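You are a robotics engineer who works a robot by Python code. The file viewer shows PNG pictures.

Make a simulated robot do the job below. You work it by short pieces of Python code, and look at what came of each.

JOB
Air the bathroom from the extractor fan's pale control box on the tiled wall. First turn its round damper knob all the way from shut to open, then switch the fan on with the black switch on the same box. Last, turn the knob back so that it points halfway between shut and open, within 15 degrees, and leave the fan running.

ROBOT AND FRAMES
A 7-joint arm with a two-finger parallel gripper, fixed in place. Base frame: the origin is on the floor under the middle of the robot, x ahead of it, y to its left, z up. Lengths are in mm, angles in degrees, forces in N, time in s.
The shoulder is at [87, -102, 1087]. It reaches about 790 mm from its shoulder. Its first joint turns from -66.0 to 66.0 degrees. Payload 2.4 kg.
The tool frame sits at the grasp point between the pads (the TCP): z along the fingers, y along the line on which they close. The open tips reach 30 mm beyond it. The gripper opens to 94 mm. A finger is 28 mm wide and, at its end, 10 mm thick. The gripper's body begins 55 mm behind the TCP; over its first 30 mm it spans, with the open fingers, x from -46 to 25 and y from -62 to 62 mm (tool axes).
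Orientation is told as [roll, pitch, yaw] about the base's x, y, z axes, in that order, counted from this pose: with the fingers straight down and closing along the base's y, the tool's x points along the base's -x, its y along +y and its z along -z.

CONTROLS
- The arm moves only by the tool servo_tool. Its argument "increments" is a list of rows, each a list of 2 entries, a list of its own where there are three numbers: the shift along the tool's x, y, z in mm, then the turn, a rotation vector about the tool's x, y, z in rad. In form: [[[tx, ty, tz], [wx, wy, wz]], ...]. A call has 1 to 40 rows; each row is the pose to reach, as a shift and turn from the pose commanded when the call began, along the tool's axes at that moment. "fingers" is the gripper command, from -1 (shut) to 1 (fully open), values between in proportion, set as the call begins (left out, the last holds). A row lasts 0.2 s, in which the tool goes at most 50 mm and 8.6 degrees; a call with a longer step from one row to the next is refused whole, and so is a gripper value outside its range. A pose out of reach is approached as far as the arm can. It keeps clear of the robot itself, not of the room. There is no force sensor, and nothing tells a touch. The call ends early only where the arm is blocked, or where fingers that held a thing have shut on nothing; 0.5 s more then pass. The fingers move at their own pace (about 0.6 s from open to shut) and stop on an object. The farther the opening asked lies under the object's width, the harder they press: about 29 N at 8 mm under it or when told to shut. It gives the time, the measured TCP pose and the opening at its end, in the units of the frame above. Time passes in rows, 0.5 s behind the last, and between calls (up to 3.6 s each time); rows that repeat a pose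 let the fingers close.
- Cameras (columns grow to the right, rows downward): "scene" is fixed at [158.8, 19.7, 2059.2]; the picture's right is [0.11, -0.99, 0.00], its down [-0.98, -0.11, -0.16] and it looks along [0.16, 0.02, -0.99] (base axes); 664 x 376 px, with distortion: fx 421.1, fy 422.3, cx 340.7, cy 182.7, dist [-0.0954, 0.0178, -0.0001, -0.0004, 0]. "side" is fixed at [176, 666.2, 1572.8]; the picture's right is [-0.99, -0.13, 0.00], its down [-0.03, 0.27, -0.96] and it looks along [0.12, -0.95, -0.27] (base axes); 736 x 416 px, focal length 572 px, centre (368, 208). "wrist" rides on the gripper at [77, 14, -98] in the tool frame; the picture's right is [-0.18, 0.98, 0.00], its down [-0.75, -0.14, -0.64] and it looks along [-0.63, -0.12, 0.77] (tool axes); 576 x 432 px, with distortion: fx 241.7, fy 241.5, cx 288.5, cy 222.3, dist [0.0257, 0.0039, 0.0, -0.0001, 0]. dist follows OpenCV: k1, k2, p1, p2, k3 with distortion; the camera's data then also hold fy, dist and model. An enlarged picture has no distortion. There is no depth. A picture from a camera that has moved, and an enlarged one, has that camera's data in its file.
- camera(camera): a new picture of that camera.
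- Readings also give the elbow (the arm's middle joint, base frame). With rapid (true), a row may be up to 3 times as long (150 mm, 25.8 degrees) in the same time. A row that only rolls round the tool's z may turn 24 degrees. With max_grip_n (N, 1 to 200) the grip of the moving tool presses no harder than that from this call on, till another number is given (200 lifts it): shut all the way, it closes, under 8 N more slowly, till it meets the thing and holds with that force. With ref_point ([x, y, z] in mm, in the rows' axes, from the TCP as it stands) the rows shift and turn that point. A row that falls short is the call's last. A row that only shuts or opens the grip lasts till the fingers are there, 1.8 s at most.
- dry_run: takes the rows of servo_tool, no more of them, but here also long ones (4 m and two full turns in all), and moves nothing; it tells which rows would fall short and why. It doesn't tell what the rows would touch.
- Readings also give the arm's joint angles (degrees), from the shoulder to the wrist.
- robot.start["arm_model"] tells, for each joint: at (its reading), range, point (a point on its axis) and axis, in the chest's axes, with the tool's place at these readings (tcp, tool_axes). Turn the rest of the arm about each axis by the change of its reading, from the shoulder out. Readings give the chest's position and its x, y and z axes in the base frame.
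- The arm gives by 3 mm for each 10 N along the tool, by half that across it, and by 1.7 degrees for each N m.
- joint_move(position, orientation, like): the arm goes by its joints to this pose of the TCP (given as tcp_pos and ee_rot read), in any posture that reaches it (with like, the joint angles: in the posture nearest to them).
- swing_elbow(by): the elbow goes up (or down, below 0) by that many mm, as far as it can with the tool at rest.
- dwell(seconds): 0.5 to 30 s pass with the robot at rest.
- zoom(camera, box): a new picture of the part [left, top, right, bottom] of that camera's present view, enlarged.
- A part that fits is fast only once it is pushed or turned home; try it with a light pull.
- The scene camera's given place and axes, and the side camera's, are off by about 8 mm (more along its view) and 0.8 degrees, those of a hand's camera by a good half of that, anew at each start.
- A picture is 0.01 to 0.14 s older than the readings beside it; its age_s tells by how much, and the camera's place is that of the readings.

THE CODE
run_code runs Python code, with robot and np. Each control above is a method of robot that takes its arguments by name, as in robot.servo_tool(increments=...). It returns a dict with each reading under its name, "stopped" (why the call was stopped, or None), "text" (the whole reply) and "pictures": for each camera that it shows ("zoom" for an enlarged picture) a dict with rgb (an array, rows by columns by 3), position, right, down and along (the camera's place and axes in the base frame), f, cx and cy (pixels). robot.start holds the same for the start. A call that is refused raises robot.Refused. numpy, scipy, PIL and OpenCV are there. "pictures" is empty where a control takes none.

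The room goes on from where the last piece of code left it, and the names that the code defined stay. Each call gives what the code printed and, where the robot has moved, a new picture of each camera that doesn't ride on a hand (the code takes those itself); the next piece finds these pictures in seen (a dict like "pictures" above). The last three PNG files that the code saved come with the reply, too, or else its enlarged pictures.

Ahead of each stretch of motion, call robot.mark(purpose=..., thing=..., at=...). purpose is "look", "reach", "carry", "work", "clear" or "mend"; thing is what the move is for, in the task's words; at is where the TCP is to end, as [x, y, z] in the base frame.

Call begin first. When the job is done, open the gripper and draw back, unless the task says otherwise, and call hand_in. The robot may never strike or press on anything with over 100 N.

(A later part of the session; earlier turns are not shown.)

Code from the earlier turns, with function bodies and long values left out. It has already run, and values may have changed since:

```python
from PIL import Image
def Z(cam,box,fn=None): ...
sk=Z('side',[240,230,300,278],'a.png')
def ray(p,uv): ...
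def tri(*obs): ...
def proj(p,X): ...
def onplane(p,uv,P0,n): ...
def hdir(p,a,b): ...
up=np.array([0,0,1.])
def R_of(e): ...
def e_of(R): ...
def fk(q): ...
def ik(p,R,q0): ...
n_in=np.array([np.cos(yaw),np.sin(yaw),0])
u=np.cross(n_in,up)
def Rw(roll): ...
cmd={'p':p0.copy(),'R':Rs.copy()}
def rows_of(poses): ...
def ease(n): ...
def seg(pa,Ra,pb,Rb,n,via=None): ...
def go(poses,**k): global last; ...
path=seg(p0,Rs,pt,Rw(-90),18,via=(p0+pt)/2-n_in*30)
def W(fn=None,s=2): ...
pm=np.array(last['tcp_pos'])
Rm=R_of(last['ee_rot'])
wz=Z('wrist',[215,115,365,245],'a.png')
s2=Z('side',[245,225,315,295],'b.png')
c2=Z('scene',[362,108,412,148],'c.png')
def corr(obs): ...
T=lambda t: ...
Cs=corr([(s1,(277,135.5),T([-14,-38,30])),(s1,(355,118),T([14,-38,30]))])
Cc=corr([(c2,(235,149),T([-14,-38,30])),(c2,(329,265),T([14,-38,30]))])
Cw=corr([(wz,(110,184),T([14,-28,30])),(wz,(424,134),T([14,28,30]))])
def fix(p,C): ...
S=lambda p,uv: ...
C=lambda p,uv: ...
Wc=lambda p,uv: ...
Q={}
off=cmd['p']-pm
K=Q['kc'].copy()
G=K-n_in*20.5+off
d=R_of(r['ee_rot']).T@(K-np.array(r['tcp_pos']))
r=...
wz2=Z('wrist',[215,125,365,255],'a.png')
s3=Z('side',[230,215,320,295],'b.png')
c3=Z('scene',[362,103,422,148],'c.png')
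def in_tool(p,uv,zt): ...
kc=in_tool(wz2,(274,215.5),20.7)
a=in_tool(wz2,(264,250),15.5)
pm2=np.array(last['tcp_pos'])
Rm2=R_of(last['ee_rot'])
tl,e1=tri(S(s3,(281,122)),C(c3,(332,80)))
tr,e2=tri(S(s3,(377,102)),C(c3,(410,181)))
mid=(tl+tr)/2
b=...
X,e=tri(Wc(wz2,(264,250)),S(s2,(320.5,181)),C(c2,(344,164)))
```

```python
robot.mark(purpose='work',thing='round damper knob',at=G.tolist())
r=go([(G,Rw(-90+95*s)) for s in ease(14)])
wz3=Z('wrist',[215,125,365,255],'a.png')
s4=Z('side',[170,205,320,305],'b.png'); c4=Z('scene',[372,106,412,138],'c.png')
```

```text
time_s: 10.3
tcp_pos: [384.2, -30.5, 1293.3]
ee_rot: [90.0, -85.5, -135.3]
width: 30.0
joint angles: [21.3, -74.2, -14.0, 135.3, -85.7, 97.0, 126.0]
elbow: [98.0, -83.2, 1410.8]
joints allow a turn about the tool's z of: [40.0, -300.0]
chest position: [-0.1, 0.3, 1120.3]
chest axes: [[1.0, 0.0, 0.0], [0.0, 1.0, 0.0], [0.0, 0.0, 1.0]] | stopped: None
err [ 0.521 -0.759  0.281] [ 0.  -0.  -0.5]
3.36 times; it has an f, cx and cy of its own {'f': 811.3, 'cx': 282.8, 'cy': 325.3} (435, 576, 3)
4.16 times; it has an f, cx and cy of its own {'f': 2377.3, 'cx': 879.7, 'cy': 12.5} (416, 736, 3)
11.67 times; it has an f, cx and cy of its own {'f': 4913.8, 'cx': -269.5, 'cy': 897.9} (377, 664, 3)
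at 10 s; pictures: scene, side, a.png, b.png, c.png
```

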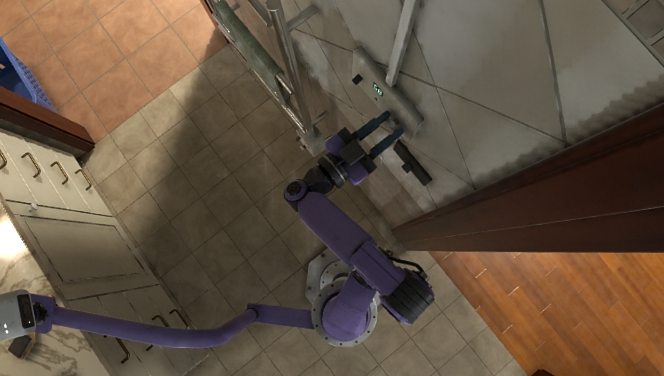

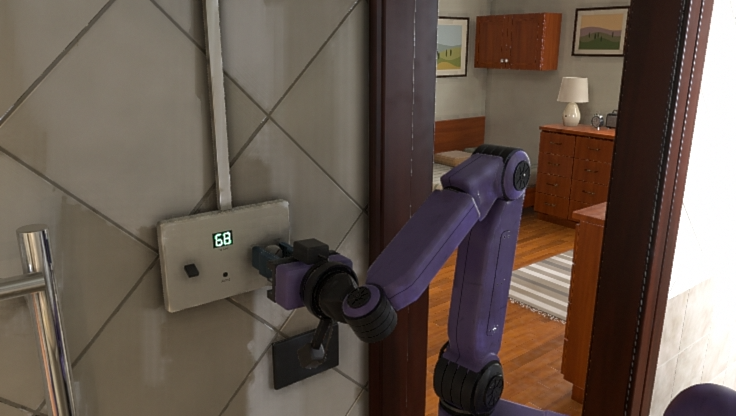

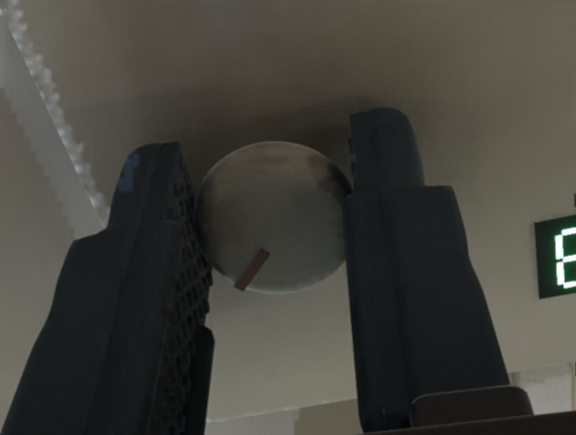

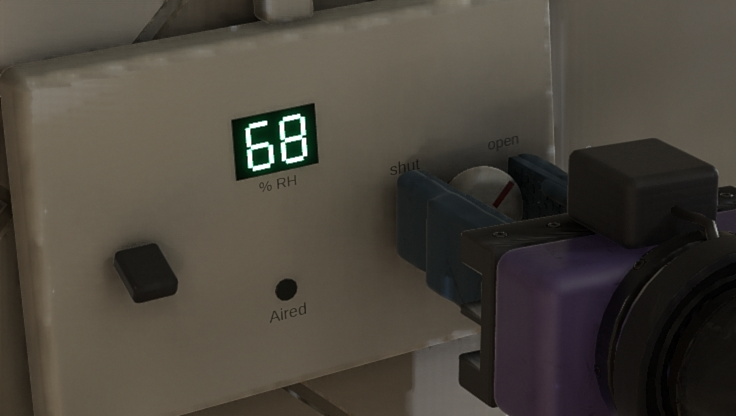

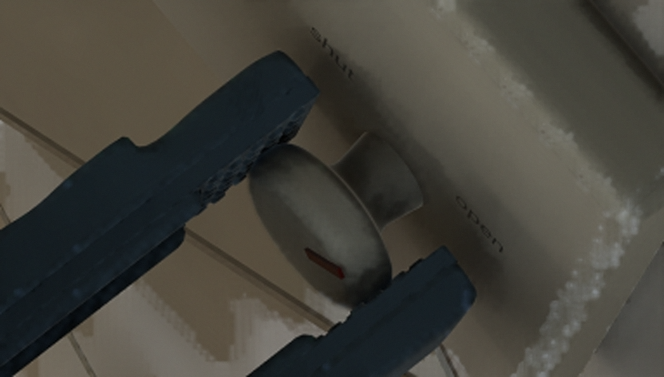

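```python
def mark_angle(p,Cx,show=True):
    q=fix(p,Cx); im=p['rgb'].astype(float)
    c=proj(q,K-n_in*5); rad=p['f']*17/np.linalg.norm(K-p['position'])
    yy,xx=np.mgrid[:im.shape[0],:im.shape[1]]
    m=(im[...,0]>1.5*im[...,1])&(np.hypot(xx-c[0],yy-c[1])<rad)&(im[...,0]>30)
    pts=np.array([onplane(q,(x,y),K-n_in*5,n_in)-K for y,x in zip(*np.nonzero(m))])
    xy=np.c_[pts@u,pts@up]; mu=xy.mean(0); v=np.linalg.svd(xy-mu,full_matrices=False)[2][0]; v*=np.sign(v@mu)
    return len(xy),mu,round(np.degrees(np.arctan2(v[0],v[1])),1)
sk2=Z('side',[240,230,300,278],'a.png')
print('start',mark_angle(sk,Cs),mark_angle(s2,Cs),'now',mark_angle(sk2,Cs))
print('scene',mark_angle(c2,Cc),mark_angle(c4,Cc))
for p in(wz,wz2,wz3):
    try: print('wrist',mark_angle(p,np.eye(3)))
    except Exception as e: print(e)
a=in_tool(wz3,(266,252),15.5);b=in_tool(wz3,(239.5,289),15.7);print(np.degrees(np.arctan2(*(b-a)[1::-1])))
w2=W('b.png'); wsw=Z('wrist',[350,130,470,240],'c.png')
```

```text
8.67 times; it has an f, cx and cy of its own {'f': 4952.8, 'cx': 1217.3, 'cy': -190.7} (416, 736, 3)
start (716, array([-5.941,  6.011]), np.float64(-44.9)) (324, array([-5.936,  6.07 ]), np.float64(-44.8)) now (460, array([6.937, 6.532]), np.float64(43.8))
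scene (219, array([-6.825,  5.233]), np.float64(-42.3)) (224, array([6.285, 5.317]), np.float64(41.1))
wrist (308, array([-5.975,  7.321]), np.float64(-44.4))
wrist (341, array([-3.827,  6.696]), np.float64(-44.0))
matmul: Input operand 1 has a mismatch in its core dimension 0, with gufunc signature (n?,k),(k,m?)->(n?,m?) (size 3 is different from 0)
-138.816475786219
3.97 times; it has an f, cx and cy of its own {'f': 960.2, 'cx': -188.7, 'cy': 364.8} (435, 576, 3)
at 10 s; pictures: a.png, b.png, c.png
```

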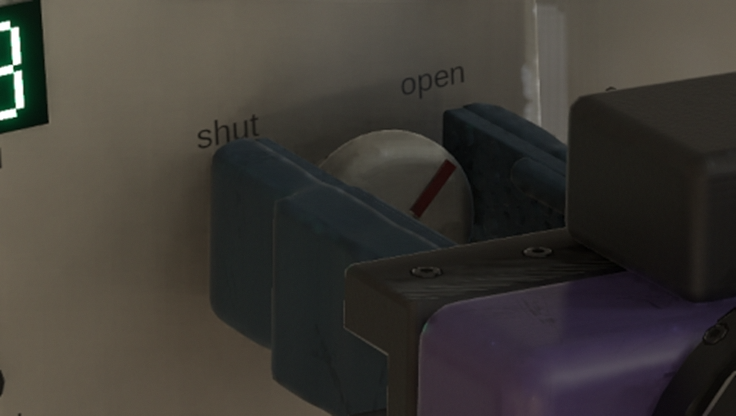

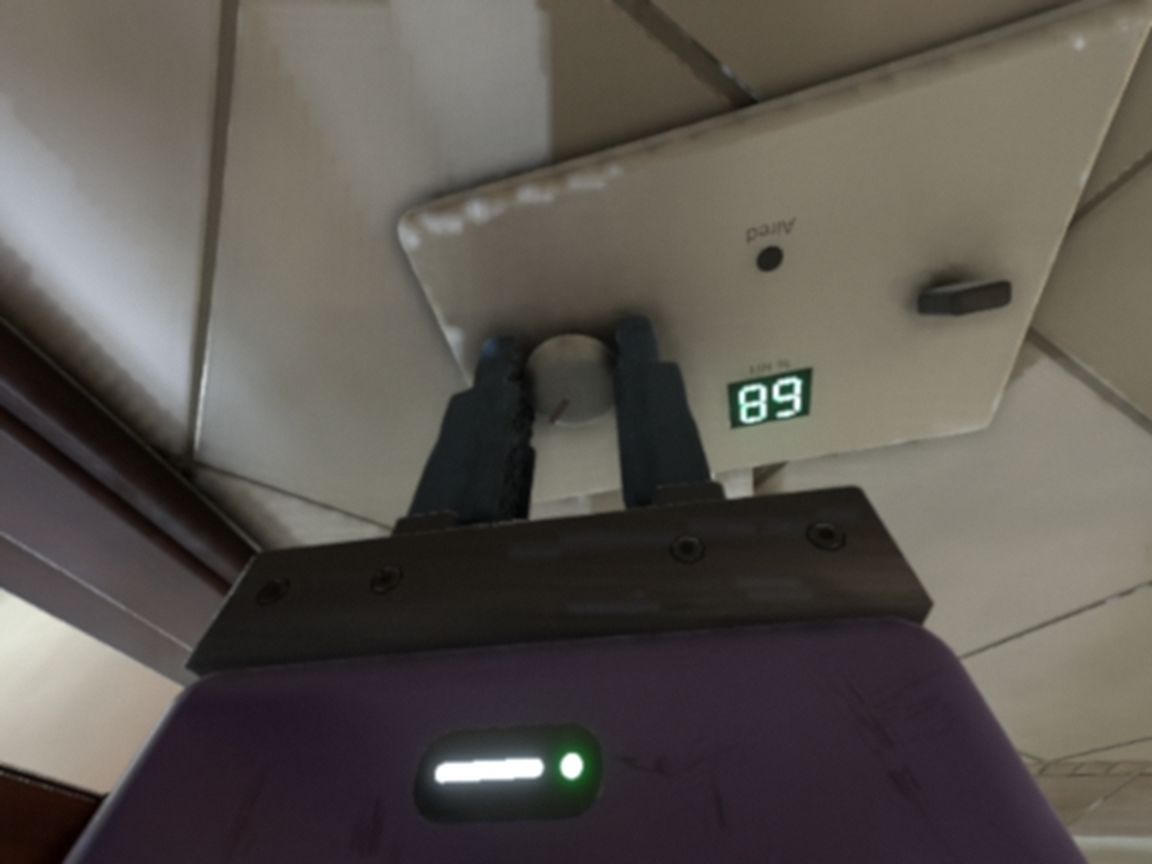

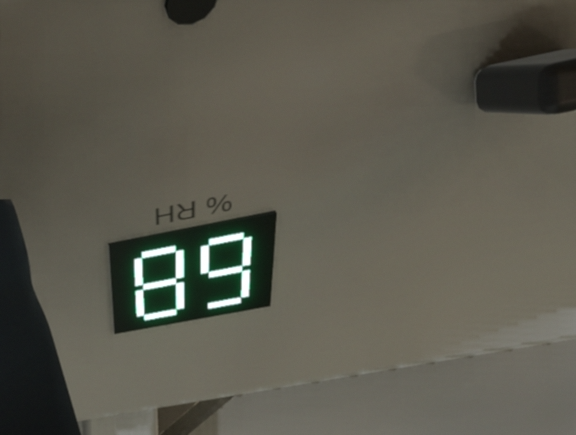

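```python
wsw=Z('wrist',[445,120,520,176])
def bright(p,fn,gam=0.5): Image.fromarray((255*(p['rgb']/255.)**gam).astype('uint8')).save(fn)
ss2=Z('side',[172,255,212,285]); cs2=Z('scene',[345,66,375,92])
bright(wsw,'a.png');bright(ss2,'b.png');bright(cs2,'c.png')
F=np.mean([Q[k] for k in('led','opn','shut')],0)
loc=lambda X:np.array([(X-K)@u,X[2],-(X-F)@n_in])
for k in Q: print(k,loc(Q[k]))
```

```text
7.83 times; it has an f, cx and cy of its own {'f': 1891.5, 'cx': -1197.4, 'cy': 788.1} (435, 576, 3)
13.87 times; it has an f, cx and cy of its own {'f': 7924.5, 'cx': 2808.5, 'cy': -651.7} (416, 736, 3)
14.27 times; it has an f, cx and cy of its own {'f': 6009.4, 'cx': 53.8, 'cy': 1673.4} (377, 664, 3)
kc [   0.    1291.519   15.417]
mi [  -2.626 1294.228   20.735]
mo [  -9.558 1301.106   20.371]
led [ -61.796 1274.944   -0.301]
opn [  17.647 1306.91     0.161]
shut [ -18.712 1306.751    0.14 ]
dTR [ -48.002 1333.853   -1.276]
dBR [ -47.881 1314.434   -0.507]
dBL [ -75.355 1314.547   -0.444]
dTL [ -75.368 1334.032   -1.268]
swtipL [-116.867 1292.696   17.07 ]
swtipR [-103.383 1292.787   16.791]
swbaseL [-116.458 1300.877    0.994]
swbaseR [-102.98  1300.355    0.395]
at 10 s; pictures: a.png, b.png, c.png
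```

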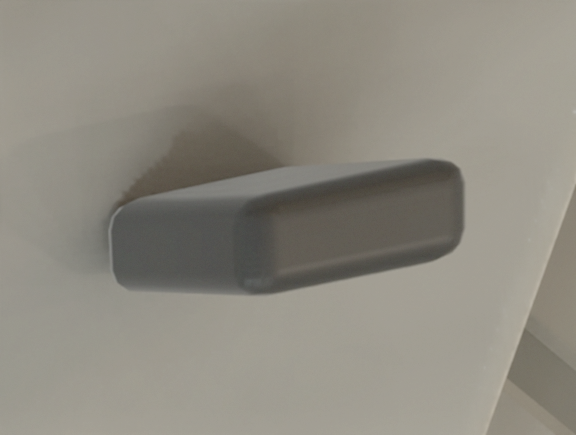

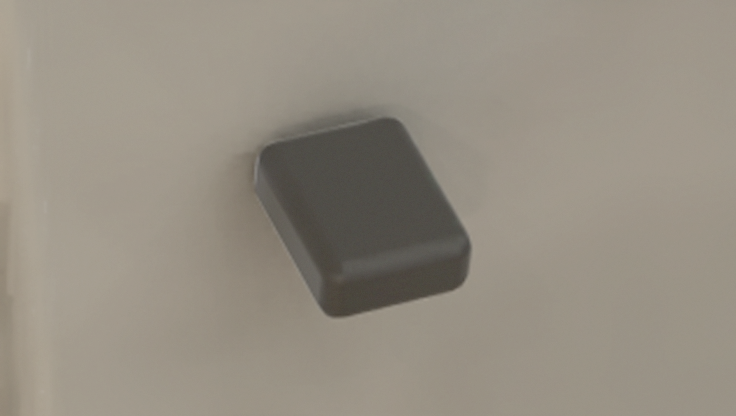

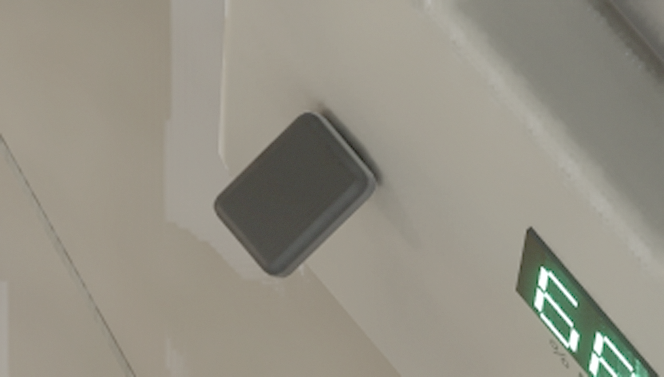

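```python
def at(uu,z,tip):  # commanded TCP for tips 'tip' mm off the box face
    X=K+u*uu; X=X+n_in*((F-X)@n_in-tip-30); X[2]=z; return X+off
print(at(0,K[2],5.9),G)
A=at(-6,K[2]-4,32)
robot.mark(purpose='clear',thing='round damper knob',at=A.tolist())
r=go([(G,Rw(5))]+seg(G,Rw(5),A,Rw(4),3,via=at(0,K[2],24)),fingers=0.1)
assert r['stopped'] is None
B=at(-110,1266,8)
robot.mark(purpose='reach',thing='black switch',at=B.tolist())
r=go(seg(A,Rw(4),B,Rw(0),8,via=at(-95,1266,42)),fingers=-1,max_grip_n=20)
s5=Z('side',[160,235,280,315],'a.png'); c6=Z('scene',[335,62,385,108],'b.png'); w3=Z('wrist',[215,125,365,255],'c.png')
```

```text
[ 383.691  -29.753 1293.019] [ 383.679  -29.741 1293.019]
time_s: 11.9
tcp_pos: [369.2, -8.1, 1287.7]
ee_rot: [91.6, -86.1, -136.8]
width: 51.8
joint angles: [16.9, -76.3, -13.3, 135.7, -82.2, 102.3, 127.2]
elbow: [107.5, -76.1, 1412.5]
joints allow a turn about the tool's z of: [40.0, -300.0]
chest position: [-0.1, 0.3, 1120.3]
chest axes: [[1.0, 0.0, 0.0], [0.0, 1.0, 0.0], [0.0, 0.0, 1.0]] | stopped: None
err [-0.397 -1.119 -1.319] [-0.104 -0.102 -0.101]
time_s: 14.0
tcp_pos: [460.4, 47.9, 1266.5]
ee_rot: [174.1, -89.9, 140.7]
width: 0.1
joint angles: [20.5, -70.8, 9.5, 116.5, -86.7, 94.6, 126.2]
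elbow: [172.5, 11.3, 1401.0]
joints allow a turn about the tool's z of: [50.0, -300.0]
chest position: [-0.1, 0.3, 1120.3]
chest axes: [[1.0, 0.0, 0.0], [0.0, 1.0, 0.0], [0.0, 0.0, 1.0]] | stopped: None
err [-0.002 -1.213 -1.   ] [-0.1   -0.099  0.01 ]
5.20 times; it has an f, cx and cy of its own {'f': 2971.7, 'cx': 1137.6, 'cy': -140.4} (416, 736, 3)
8.06 times; it has an f, cx and cy of its own {'f': 3394.6, 'cx': 174.8, 'cy': 979.0} (377, 664, 3)
3.36 times; it has an f, cx and cy of its own {'f': 811.3, 'cx': 282.8, 'cy': 325.3} (435, 576, 3)
at 14 s; pictures: scene, side, a.png, b.png, c.png
```

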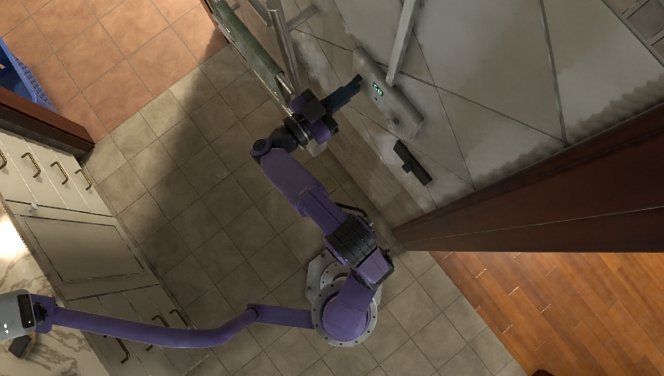

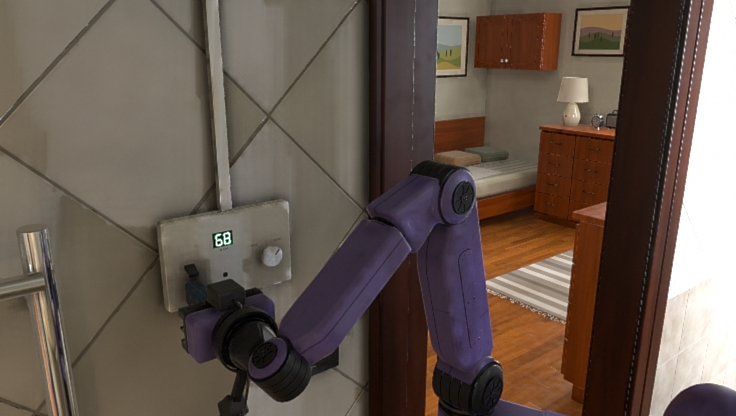

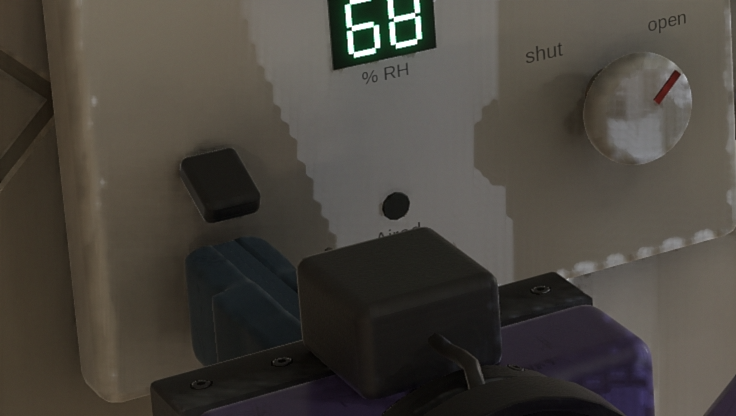

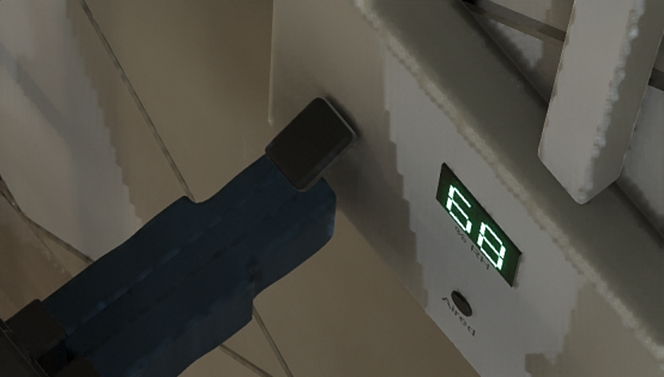

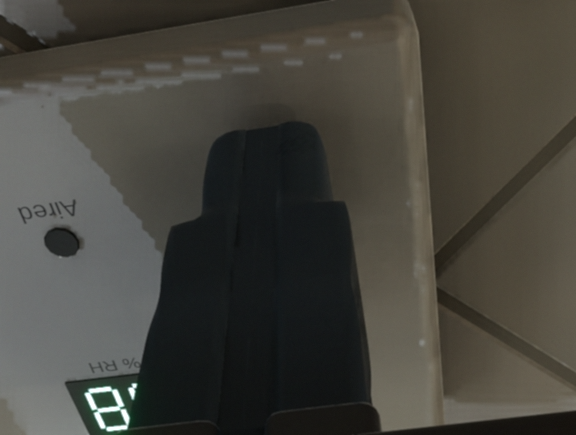

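```python
print('knob',mark_angle(s5,Cs))
X,e=tri(S(s5,(258,236)),C(c6,(337,197)));print('tip corner',loc(X),e)
D=at(-110,1285,9)
robot.mark(purpose='work',thing='black switch',at=D.tolist())
r=go(seg(B,Rw(0),D,Rw(0),5))
s6=Z('side',[160,220,290,310],'a.png'); c7=Z('scene',[335,62,385,108],'b.png'); s7=Z('side',[172,250,212,285]);bright(s7,'c.png')
```

```text
knob (258, array([6.193, 5.927]), np.float64(44.7))
tip corner [-101.003 1278.533    7.261] [0.4, 0.4]
time_s: 15.3
tcp_pos: [458.6, 49.2, 1285.3]
ee_rot: [170.2, -89.9, 144.4]
width: 0.1
joint angles: [20.0, -70.5, 7.2, 114.9, -87.0, 95.0, 122.2]
elbow: [164.1, 5.2, 1406.0]
joints allow a turn about the tool's z of: [50.0, -290.0]
chest position: [-0.1, 0.3, 1120.3]
chest axes: [[1.0, 0.0, 0.0], [0.0, 1.0, 0.0], [0.0, 0.0, 1.0]] | stopped: None
err [-1.098 -0.624 -1.2  ] [ 0.1   -0.099  0.017]
4.62 times; it has an f, cx and cy of its own {'f': 2641.5, 'cx': 1029.0, 'cy': -55.5} (416, 736, 3)
8.06 times; it has an f, cx and cy of its own {'f': 3394.6, 'cx': 174.8, 'cy': 979.0} (377, 664, 3)
11.89 times; it has an f, cx and cy of its own {'f': 6792.4, 'cx': 2459.9, 'cy': -499.2} (416, 736, 3)
at 17 s; pictures: scene, side, a.png, b.png, c.png
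```

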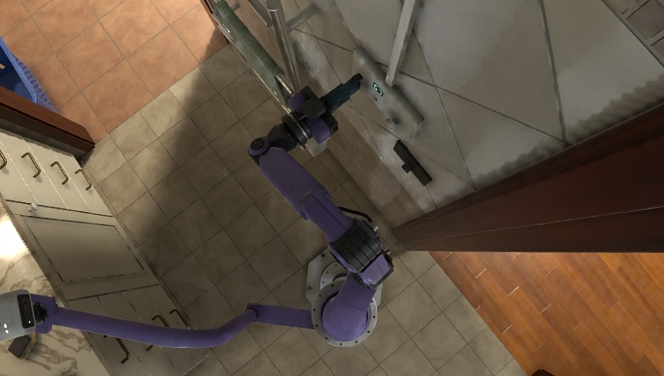

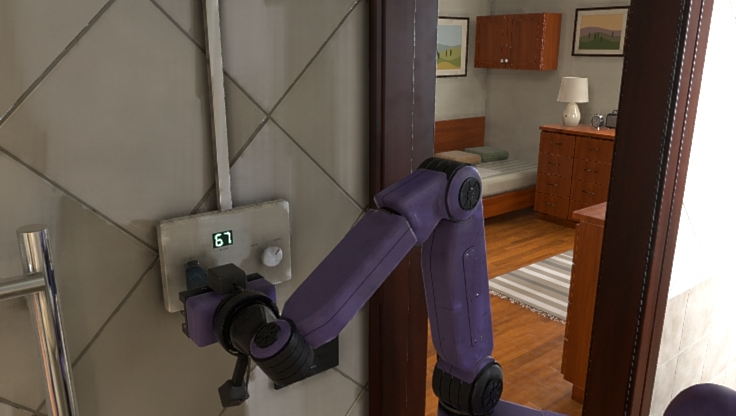

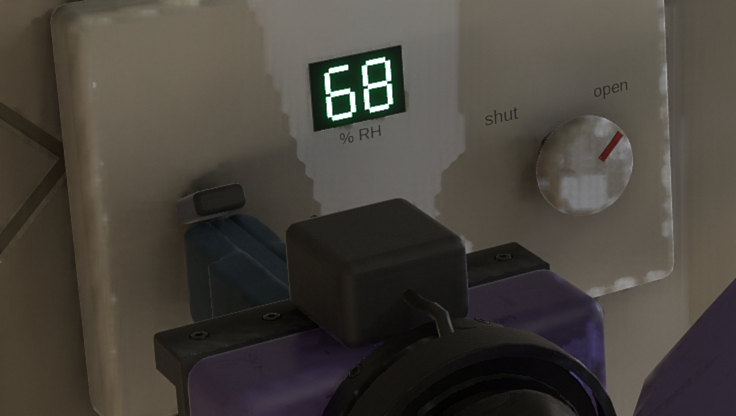

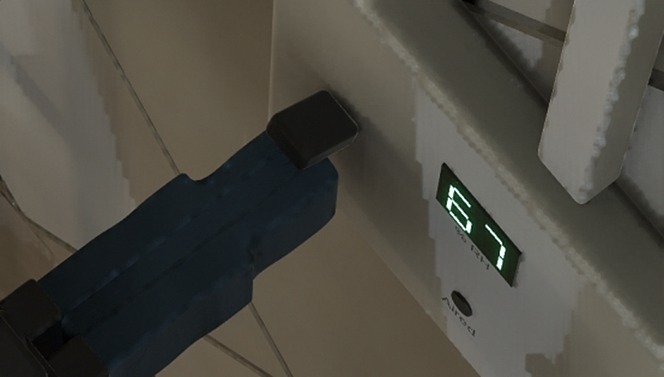

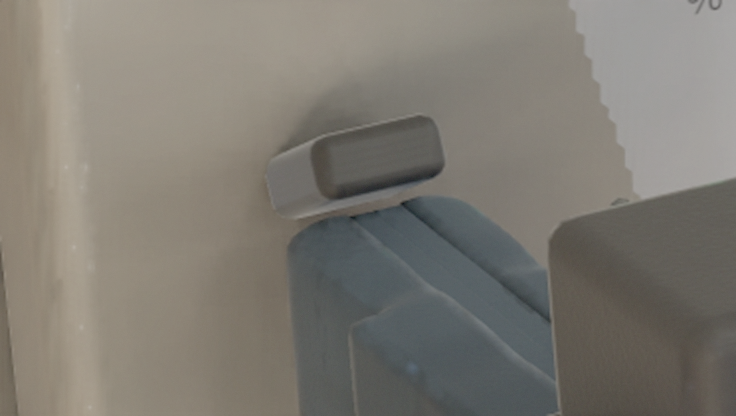

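```python
cp=np.array([[-110,1285,9],[-105,1280,45],[6,K[2],78],[0,K[2],5.9]])
bez=lambda s:(1-s)**3*cp[0]+3*s*(1-s)**2*cp[1]+3*s*s*(1-s)*cp[2]+s**3*cp[3]
pts=np.array([bez(s) for s in ease(13)]);print(pts.round(1))
assert all(p[2]>30 for p in pts if -60<p[0]<-4)
robot.mark(purpose='reach',thing='round damper knob',at=G.tolist())
r=go([(at(*p),Rw(0)) for p in pts],fingers=0.2)
s8=Z('side',[160,220,290,310],'a.png'); c8=Z('scene',[365,103,415,143],'b.png'); w4=W('c.png')
```

```text
[[-109.7 1284.8   10.8]
 [-107.8 1284.2   15.8]
 [-102.7 1283.8   23.2]
 [ -93.  1283.8   31.7]
 [ -78.4 1284.4   40. ]
 [ -60.4 1285.6   46.2]
 [ -41.4 1287.2   48.7]
 [ -24.3 1288.8   46.6]
 [ -11.3 1290.1   39.8]
 [  -3.4 1291.    29.6]
 [  -0.2 1291.4   18.4]
 [   0.2 1291.5    9.5]
 [   0.  1291.5    5.9]]
time_s: 20.4
tcp_pos: [385.0, -30.5, 1291.8]
ee_rot: [174.9, -89.8, 139.7]
width: 56.4
joint angles: [25.1, -78.5, -12.0, 133.8, -85.5, 97.5, 122.1]
elbow: [101.5, -85.3, 1409.2]
joints allow a turn about the tool's z of: [50.0, -290.0]
chest position: [-0.1, 0.3, 1120.3]
chest axes: [[1.0, 0.0, 0.0], [0.0, 1.0, 0.0], [0.0, 0.0, 1.0]] | stopped: None
err [ 1.309 -0.747 -1.219] [ 0.1   -0.199  0.018]
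4.62 times; it has an f, cx and cy of its own {'f': 2641.5, 'cx': 1029.0, 'cy': -55.5} (416, 736, 3)
9.32 times; it has an f, cx and cy of its own {'f': 3926.7, 'cx': -130.4, 'cy': 745.8} (377, 664, 3)
at 22 s; pictures: scene, side, a.png, b.png, c.png
```

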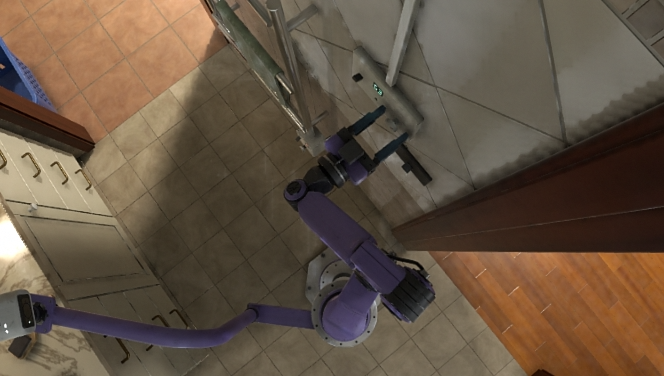

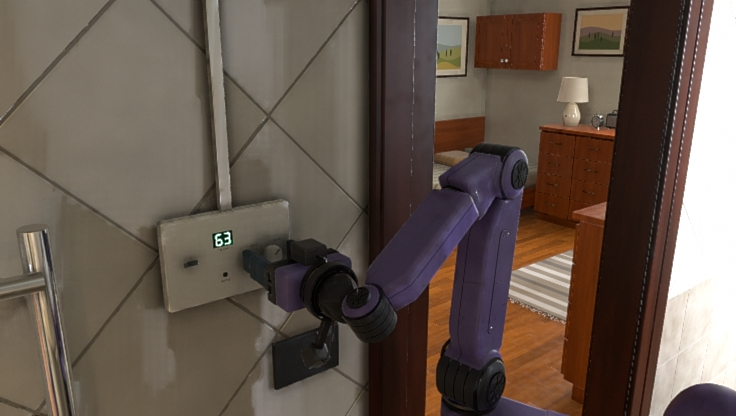

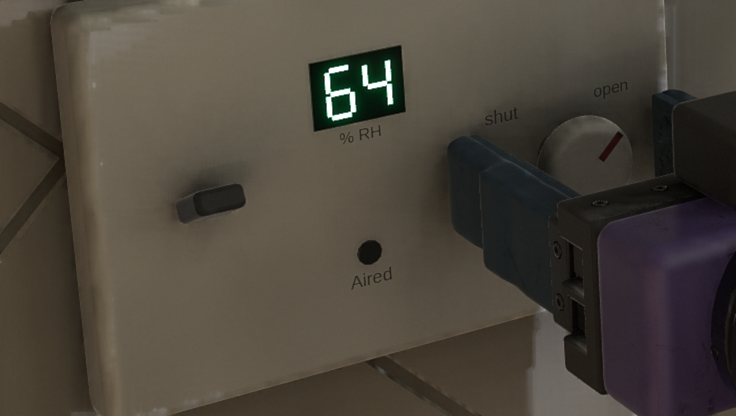

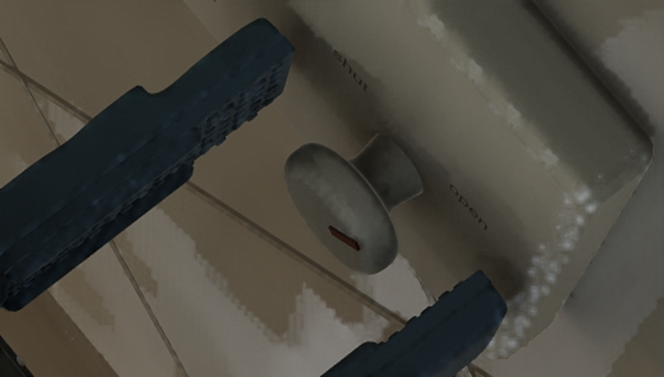

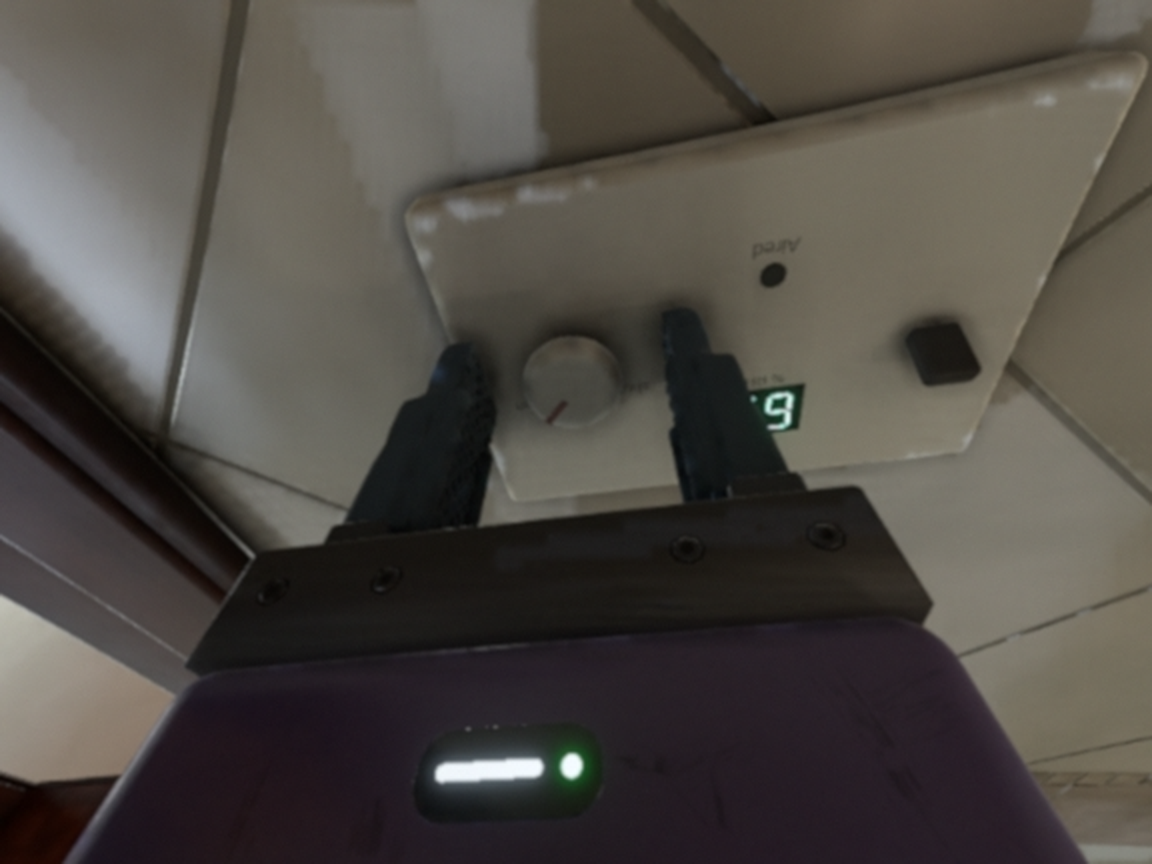

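```python
robot.mark(purpose='work',thing='round damper knob',at=G.tolist())
r=go([(G,Rw(0))],fingers=-1,max_grip_n=12)
assert 26<r['width']<34
r=go([(G,Rw(-45.5*s)) for s in ease(8)])
s9=Z('side',[160,220,290,310],'a.png'); c9=Z('scene',[365,103,415,143],'b.png'); wz5=Z('wrist',[215,125,365,255],'c.png')
for p,Cx in((s9,Cs),(wz5,np.eye(3))):
    try: print(mark_angle(p,Cx))
    except Exception as e: print('not seen')
```

```text
time_s: 24.4
tcp_pos: [384.8, -30.4, 1291.8]
ee_rot: [170.7, -89.9, 144.0]
width: 29.6
joint angles: [25.0, -78.5, -12.0, 133.8, -85.5, 97.5, 122.2]
elbow: [101.5, -85.3, 1409.2]
joints allow a turn about the tool's z of: [50.0, -290.0]
chest position: [-0.1, 0.3, 1120.3]
chest axes: [[1.0, 0.0, 0.0], [0.0, 1.0, 0.0], [0.0, 0.0, 1.0]] | stopped: None
err [ 1.121 -0.659 -1.219] [ 0.    -0.099  0.016]
time_s: 26.5
tcp_pos: [384.6, -30.6, 1292.0]
ee_rot: [-89.9, -44.3, 44.6]
width: 29.6
joint angles: [25.5, -79.1, -11.8, 133.5, -85.3, 97.6, 76.3]
elbow: [101.5, -85.3, 1409.2]
joints allow a turn about the tool's z of: [90.0, -240.0]
chest position: [-0.1, 0.3, 1120.3]
chest axes: [[1.0, 0.0, 0.0], [0.0, 1.0, 0.0], [0.0, 0.0, 1.0]] | stopped: None
err [ 0.921 -0.859 -1.019] [-0.03   0.072 -0.2  ]
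4.62 times; it has an f, cx and cy of its own {'f': 2641.5, 'cx': 1029.0, 'cy': -55.5} (416, 736, 3)
9.32 times; it has an f, cx and cy of its own {'f': 3926.7, 'cx': -130.4, 'cy': 745.8} (377, 664, 3)
3.36 times; it has an f, cx and cy of its own {'f': 811.3, 'cx': 282.8, 'cy': 325.3} (435, 576, 3)
(50, array([0.278, 9.455]), np.float64(-4.0))
(365, array([0.937, 8.169]), np.float64(0.7))
at 28 s; pictures: scene, side, a.png, b.png, c.png
```

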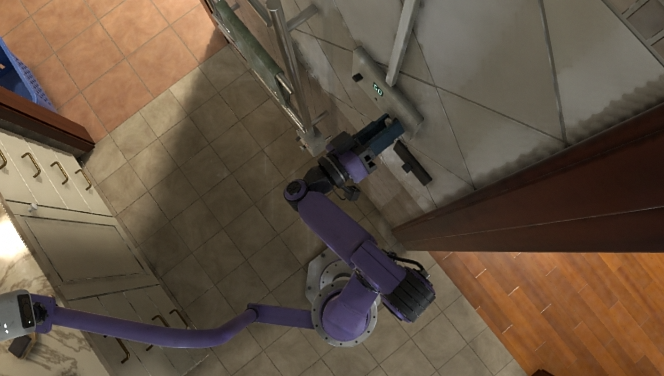

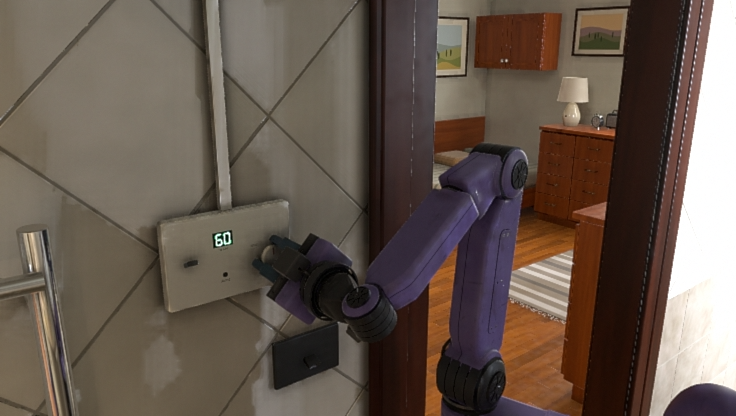

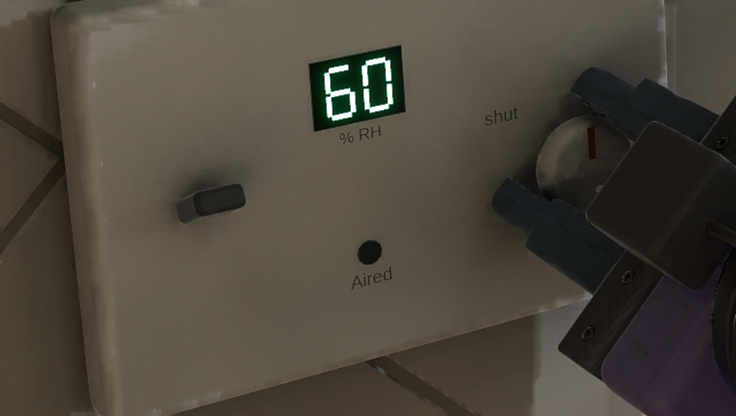

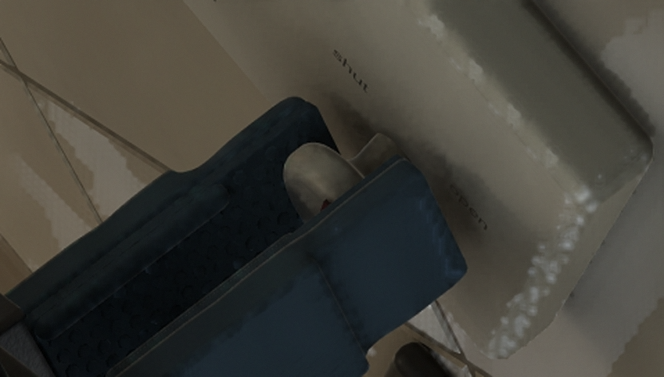

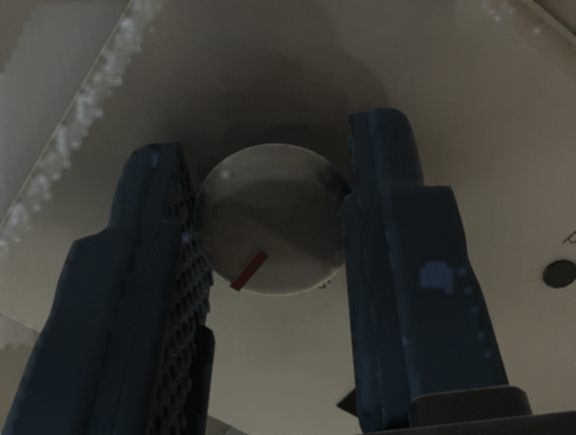

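```python
E=at(0,K[2],95)
path=[(G,Rw(-45.5))]+seg(G,Rw(-45.5),E,Rw(-45.5),7)
t=robot.dry_run(increments=rows_of(path))['text'];print(t)
assert 'every row' in t
robot.mark(purpose='clear',thing='round damper knob',at=E.tolist())
r=go(path,fingers=1)
s10=Z('side',[160,220,290,310],'a.png'); c10=Z('scene',[345,65,415,135],'b.png'); wz6=Z('wrist',[205,90,365,250],'c.png')
for p,Cx in((s10,Cs),(wz6,np.eye(3))):
    try: print(mark_angle(p,Cx))
    except Exception as e: print('not seen')
```

```text
every row is in reach
time_s: 30.6
tcp_pos: [321.7, 32.4, 1292.2]
ee_rot: [-90.1, -44.5, 44.6]
width: 94.0
joint angles: [4.9, -80.0, -15.4, 136.4, -73.1, 115.9, 79.3]
elbow: [120.6, -61.9, 1406.5]
joints allow a turn about the tool's z of: [100.0, -250.0]
chest position: [-0.1, 0.3, 1120.3]
chest axes: [[1.0, 0.0, 0.0], [0.0, 1.0, 0.0], [0.0, 0.0, 1.0]] | stopped: None
err [ 0.682 -1.179 -0.819] [ 0.17   0.071 -0.   ]
4.62 times; it has an f, cx and cy of its own {'f': 2641.5, 'cx': 1029.0, 'cy': -55.5} (416, 736, 3)
5.31 times; it has an f, cx and cy of its own {'f': 2234.7, 'cx': 121.3, 'cy': 629.3} (377, 664, 3)
2.74 times; it has an f, cx and cy of its own {'f': 661.3, 'cx': 297.3, 'cy': 359.3} (435, 576, 3)
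(199, array([0.045, 8.555]), np.float64(-1.2))
(136, array([-0.052,  8.751]), np.float64(-0.1))
at 31 s; pictures: scene, side, a.png, b.png, c.png
```

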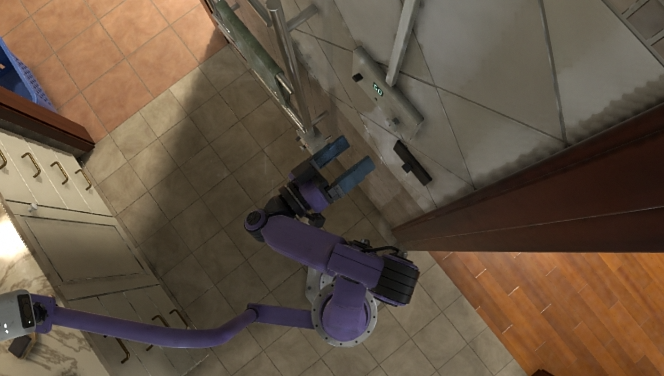

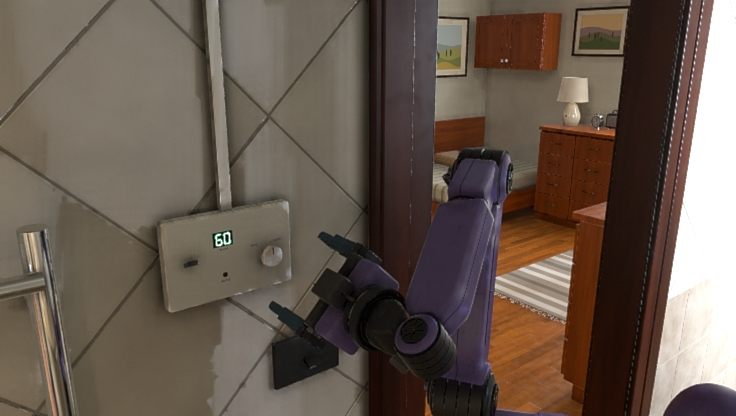

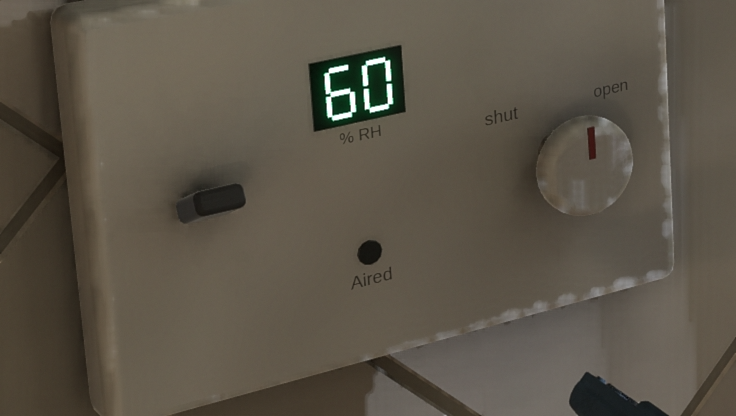

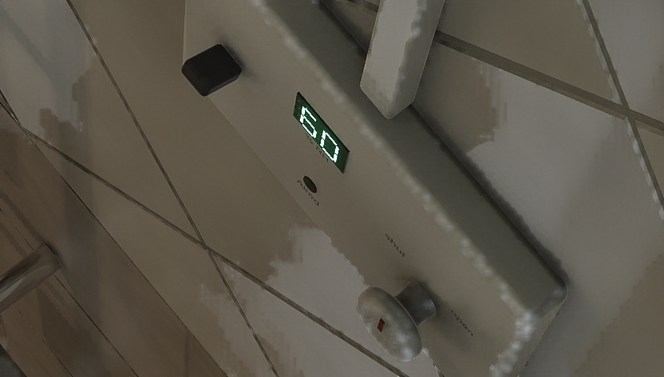

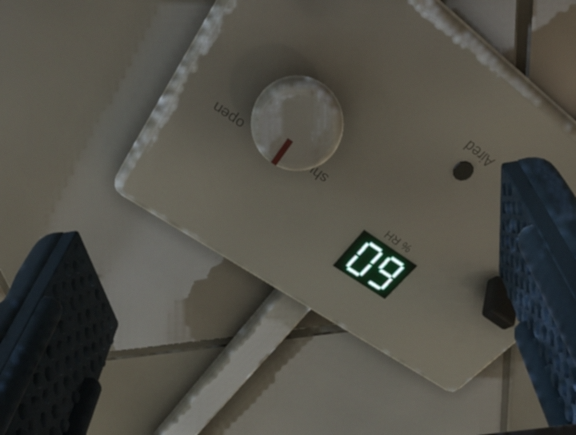

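```python
r=robot.dwell(seconds=15); print(r['time_s'])
s11=Z('side',[160,220,290,310],'a.png'); print(mark_angle(s11,Cs))
```

```text
45.6
4.62 times; it has an f, cx and cy of its own {'f': 2641.5, 'cx': 1029.0, 'cy': -55.5} (416, 736, 3)
(201, array([0.04 , 8.446]), np.float64(-1.3))
at 46 s; pictures: scene, side, a.png
```

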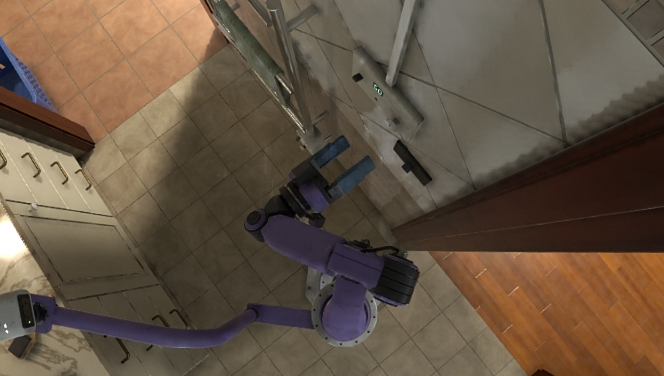

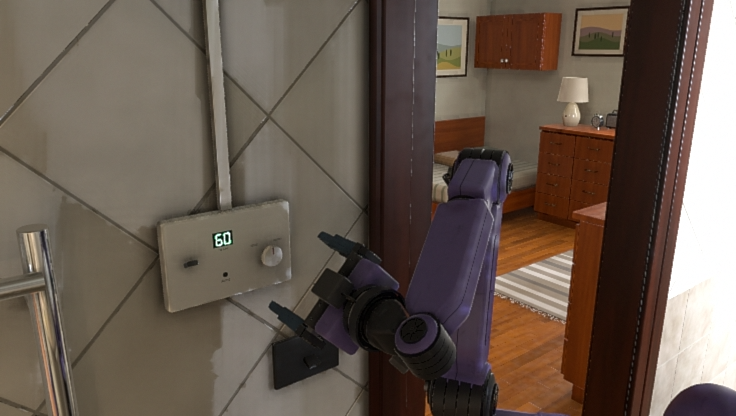

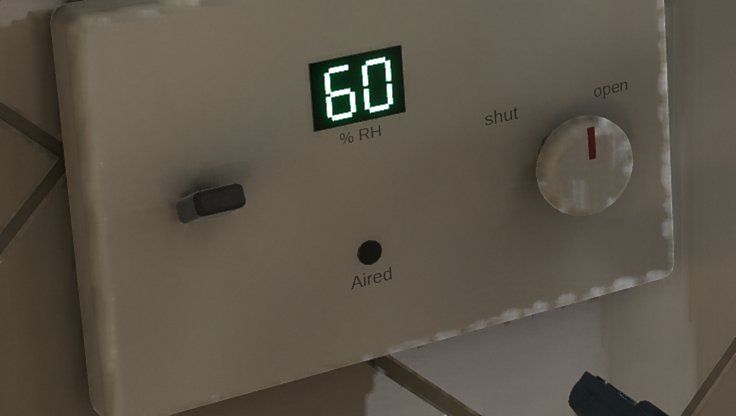

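Request:
hand_in()

```text
Handed in.
```

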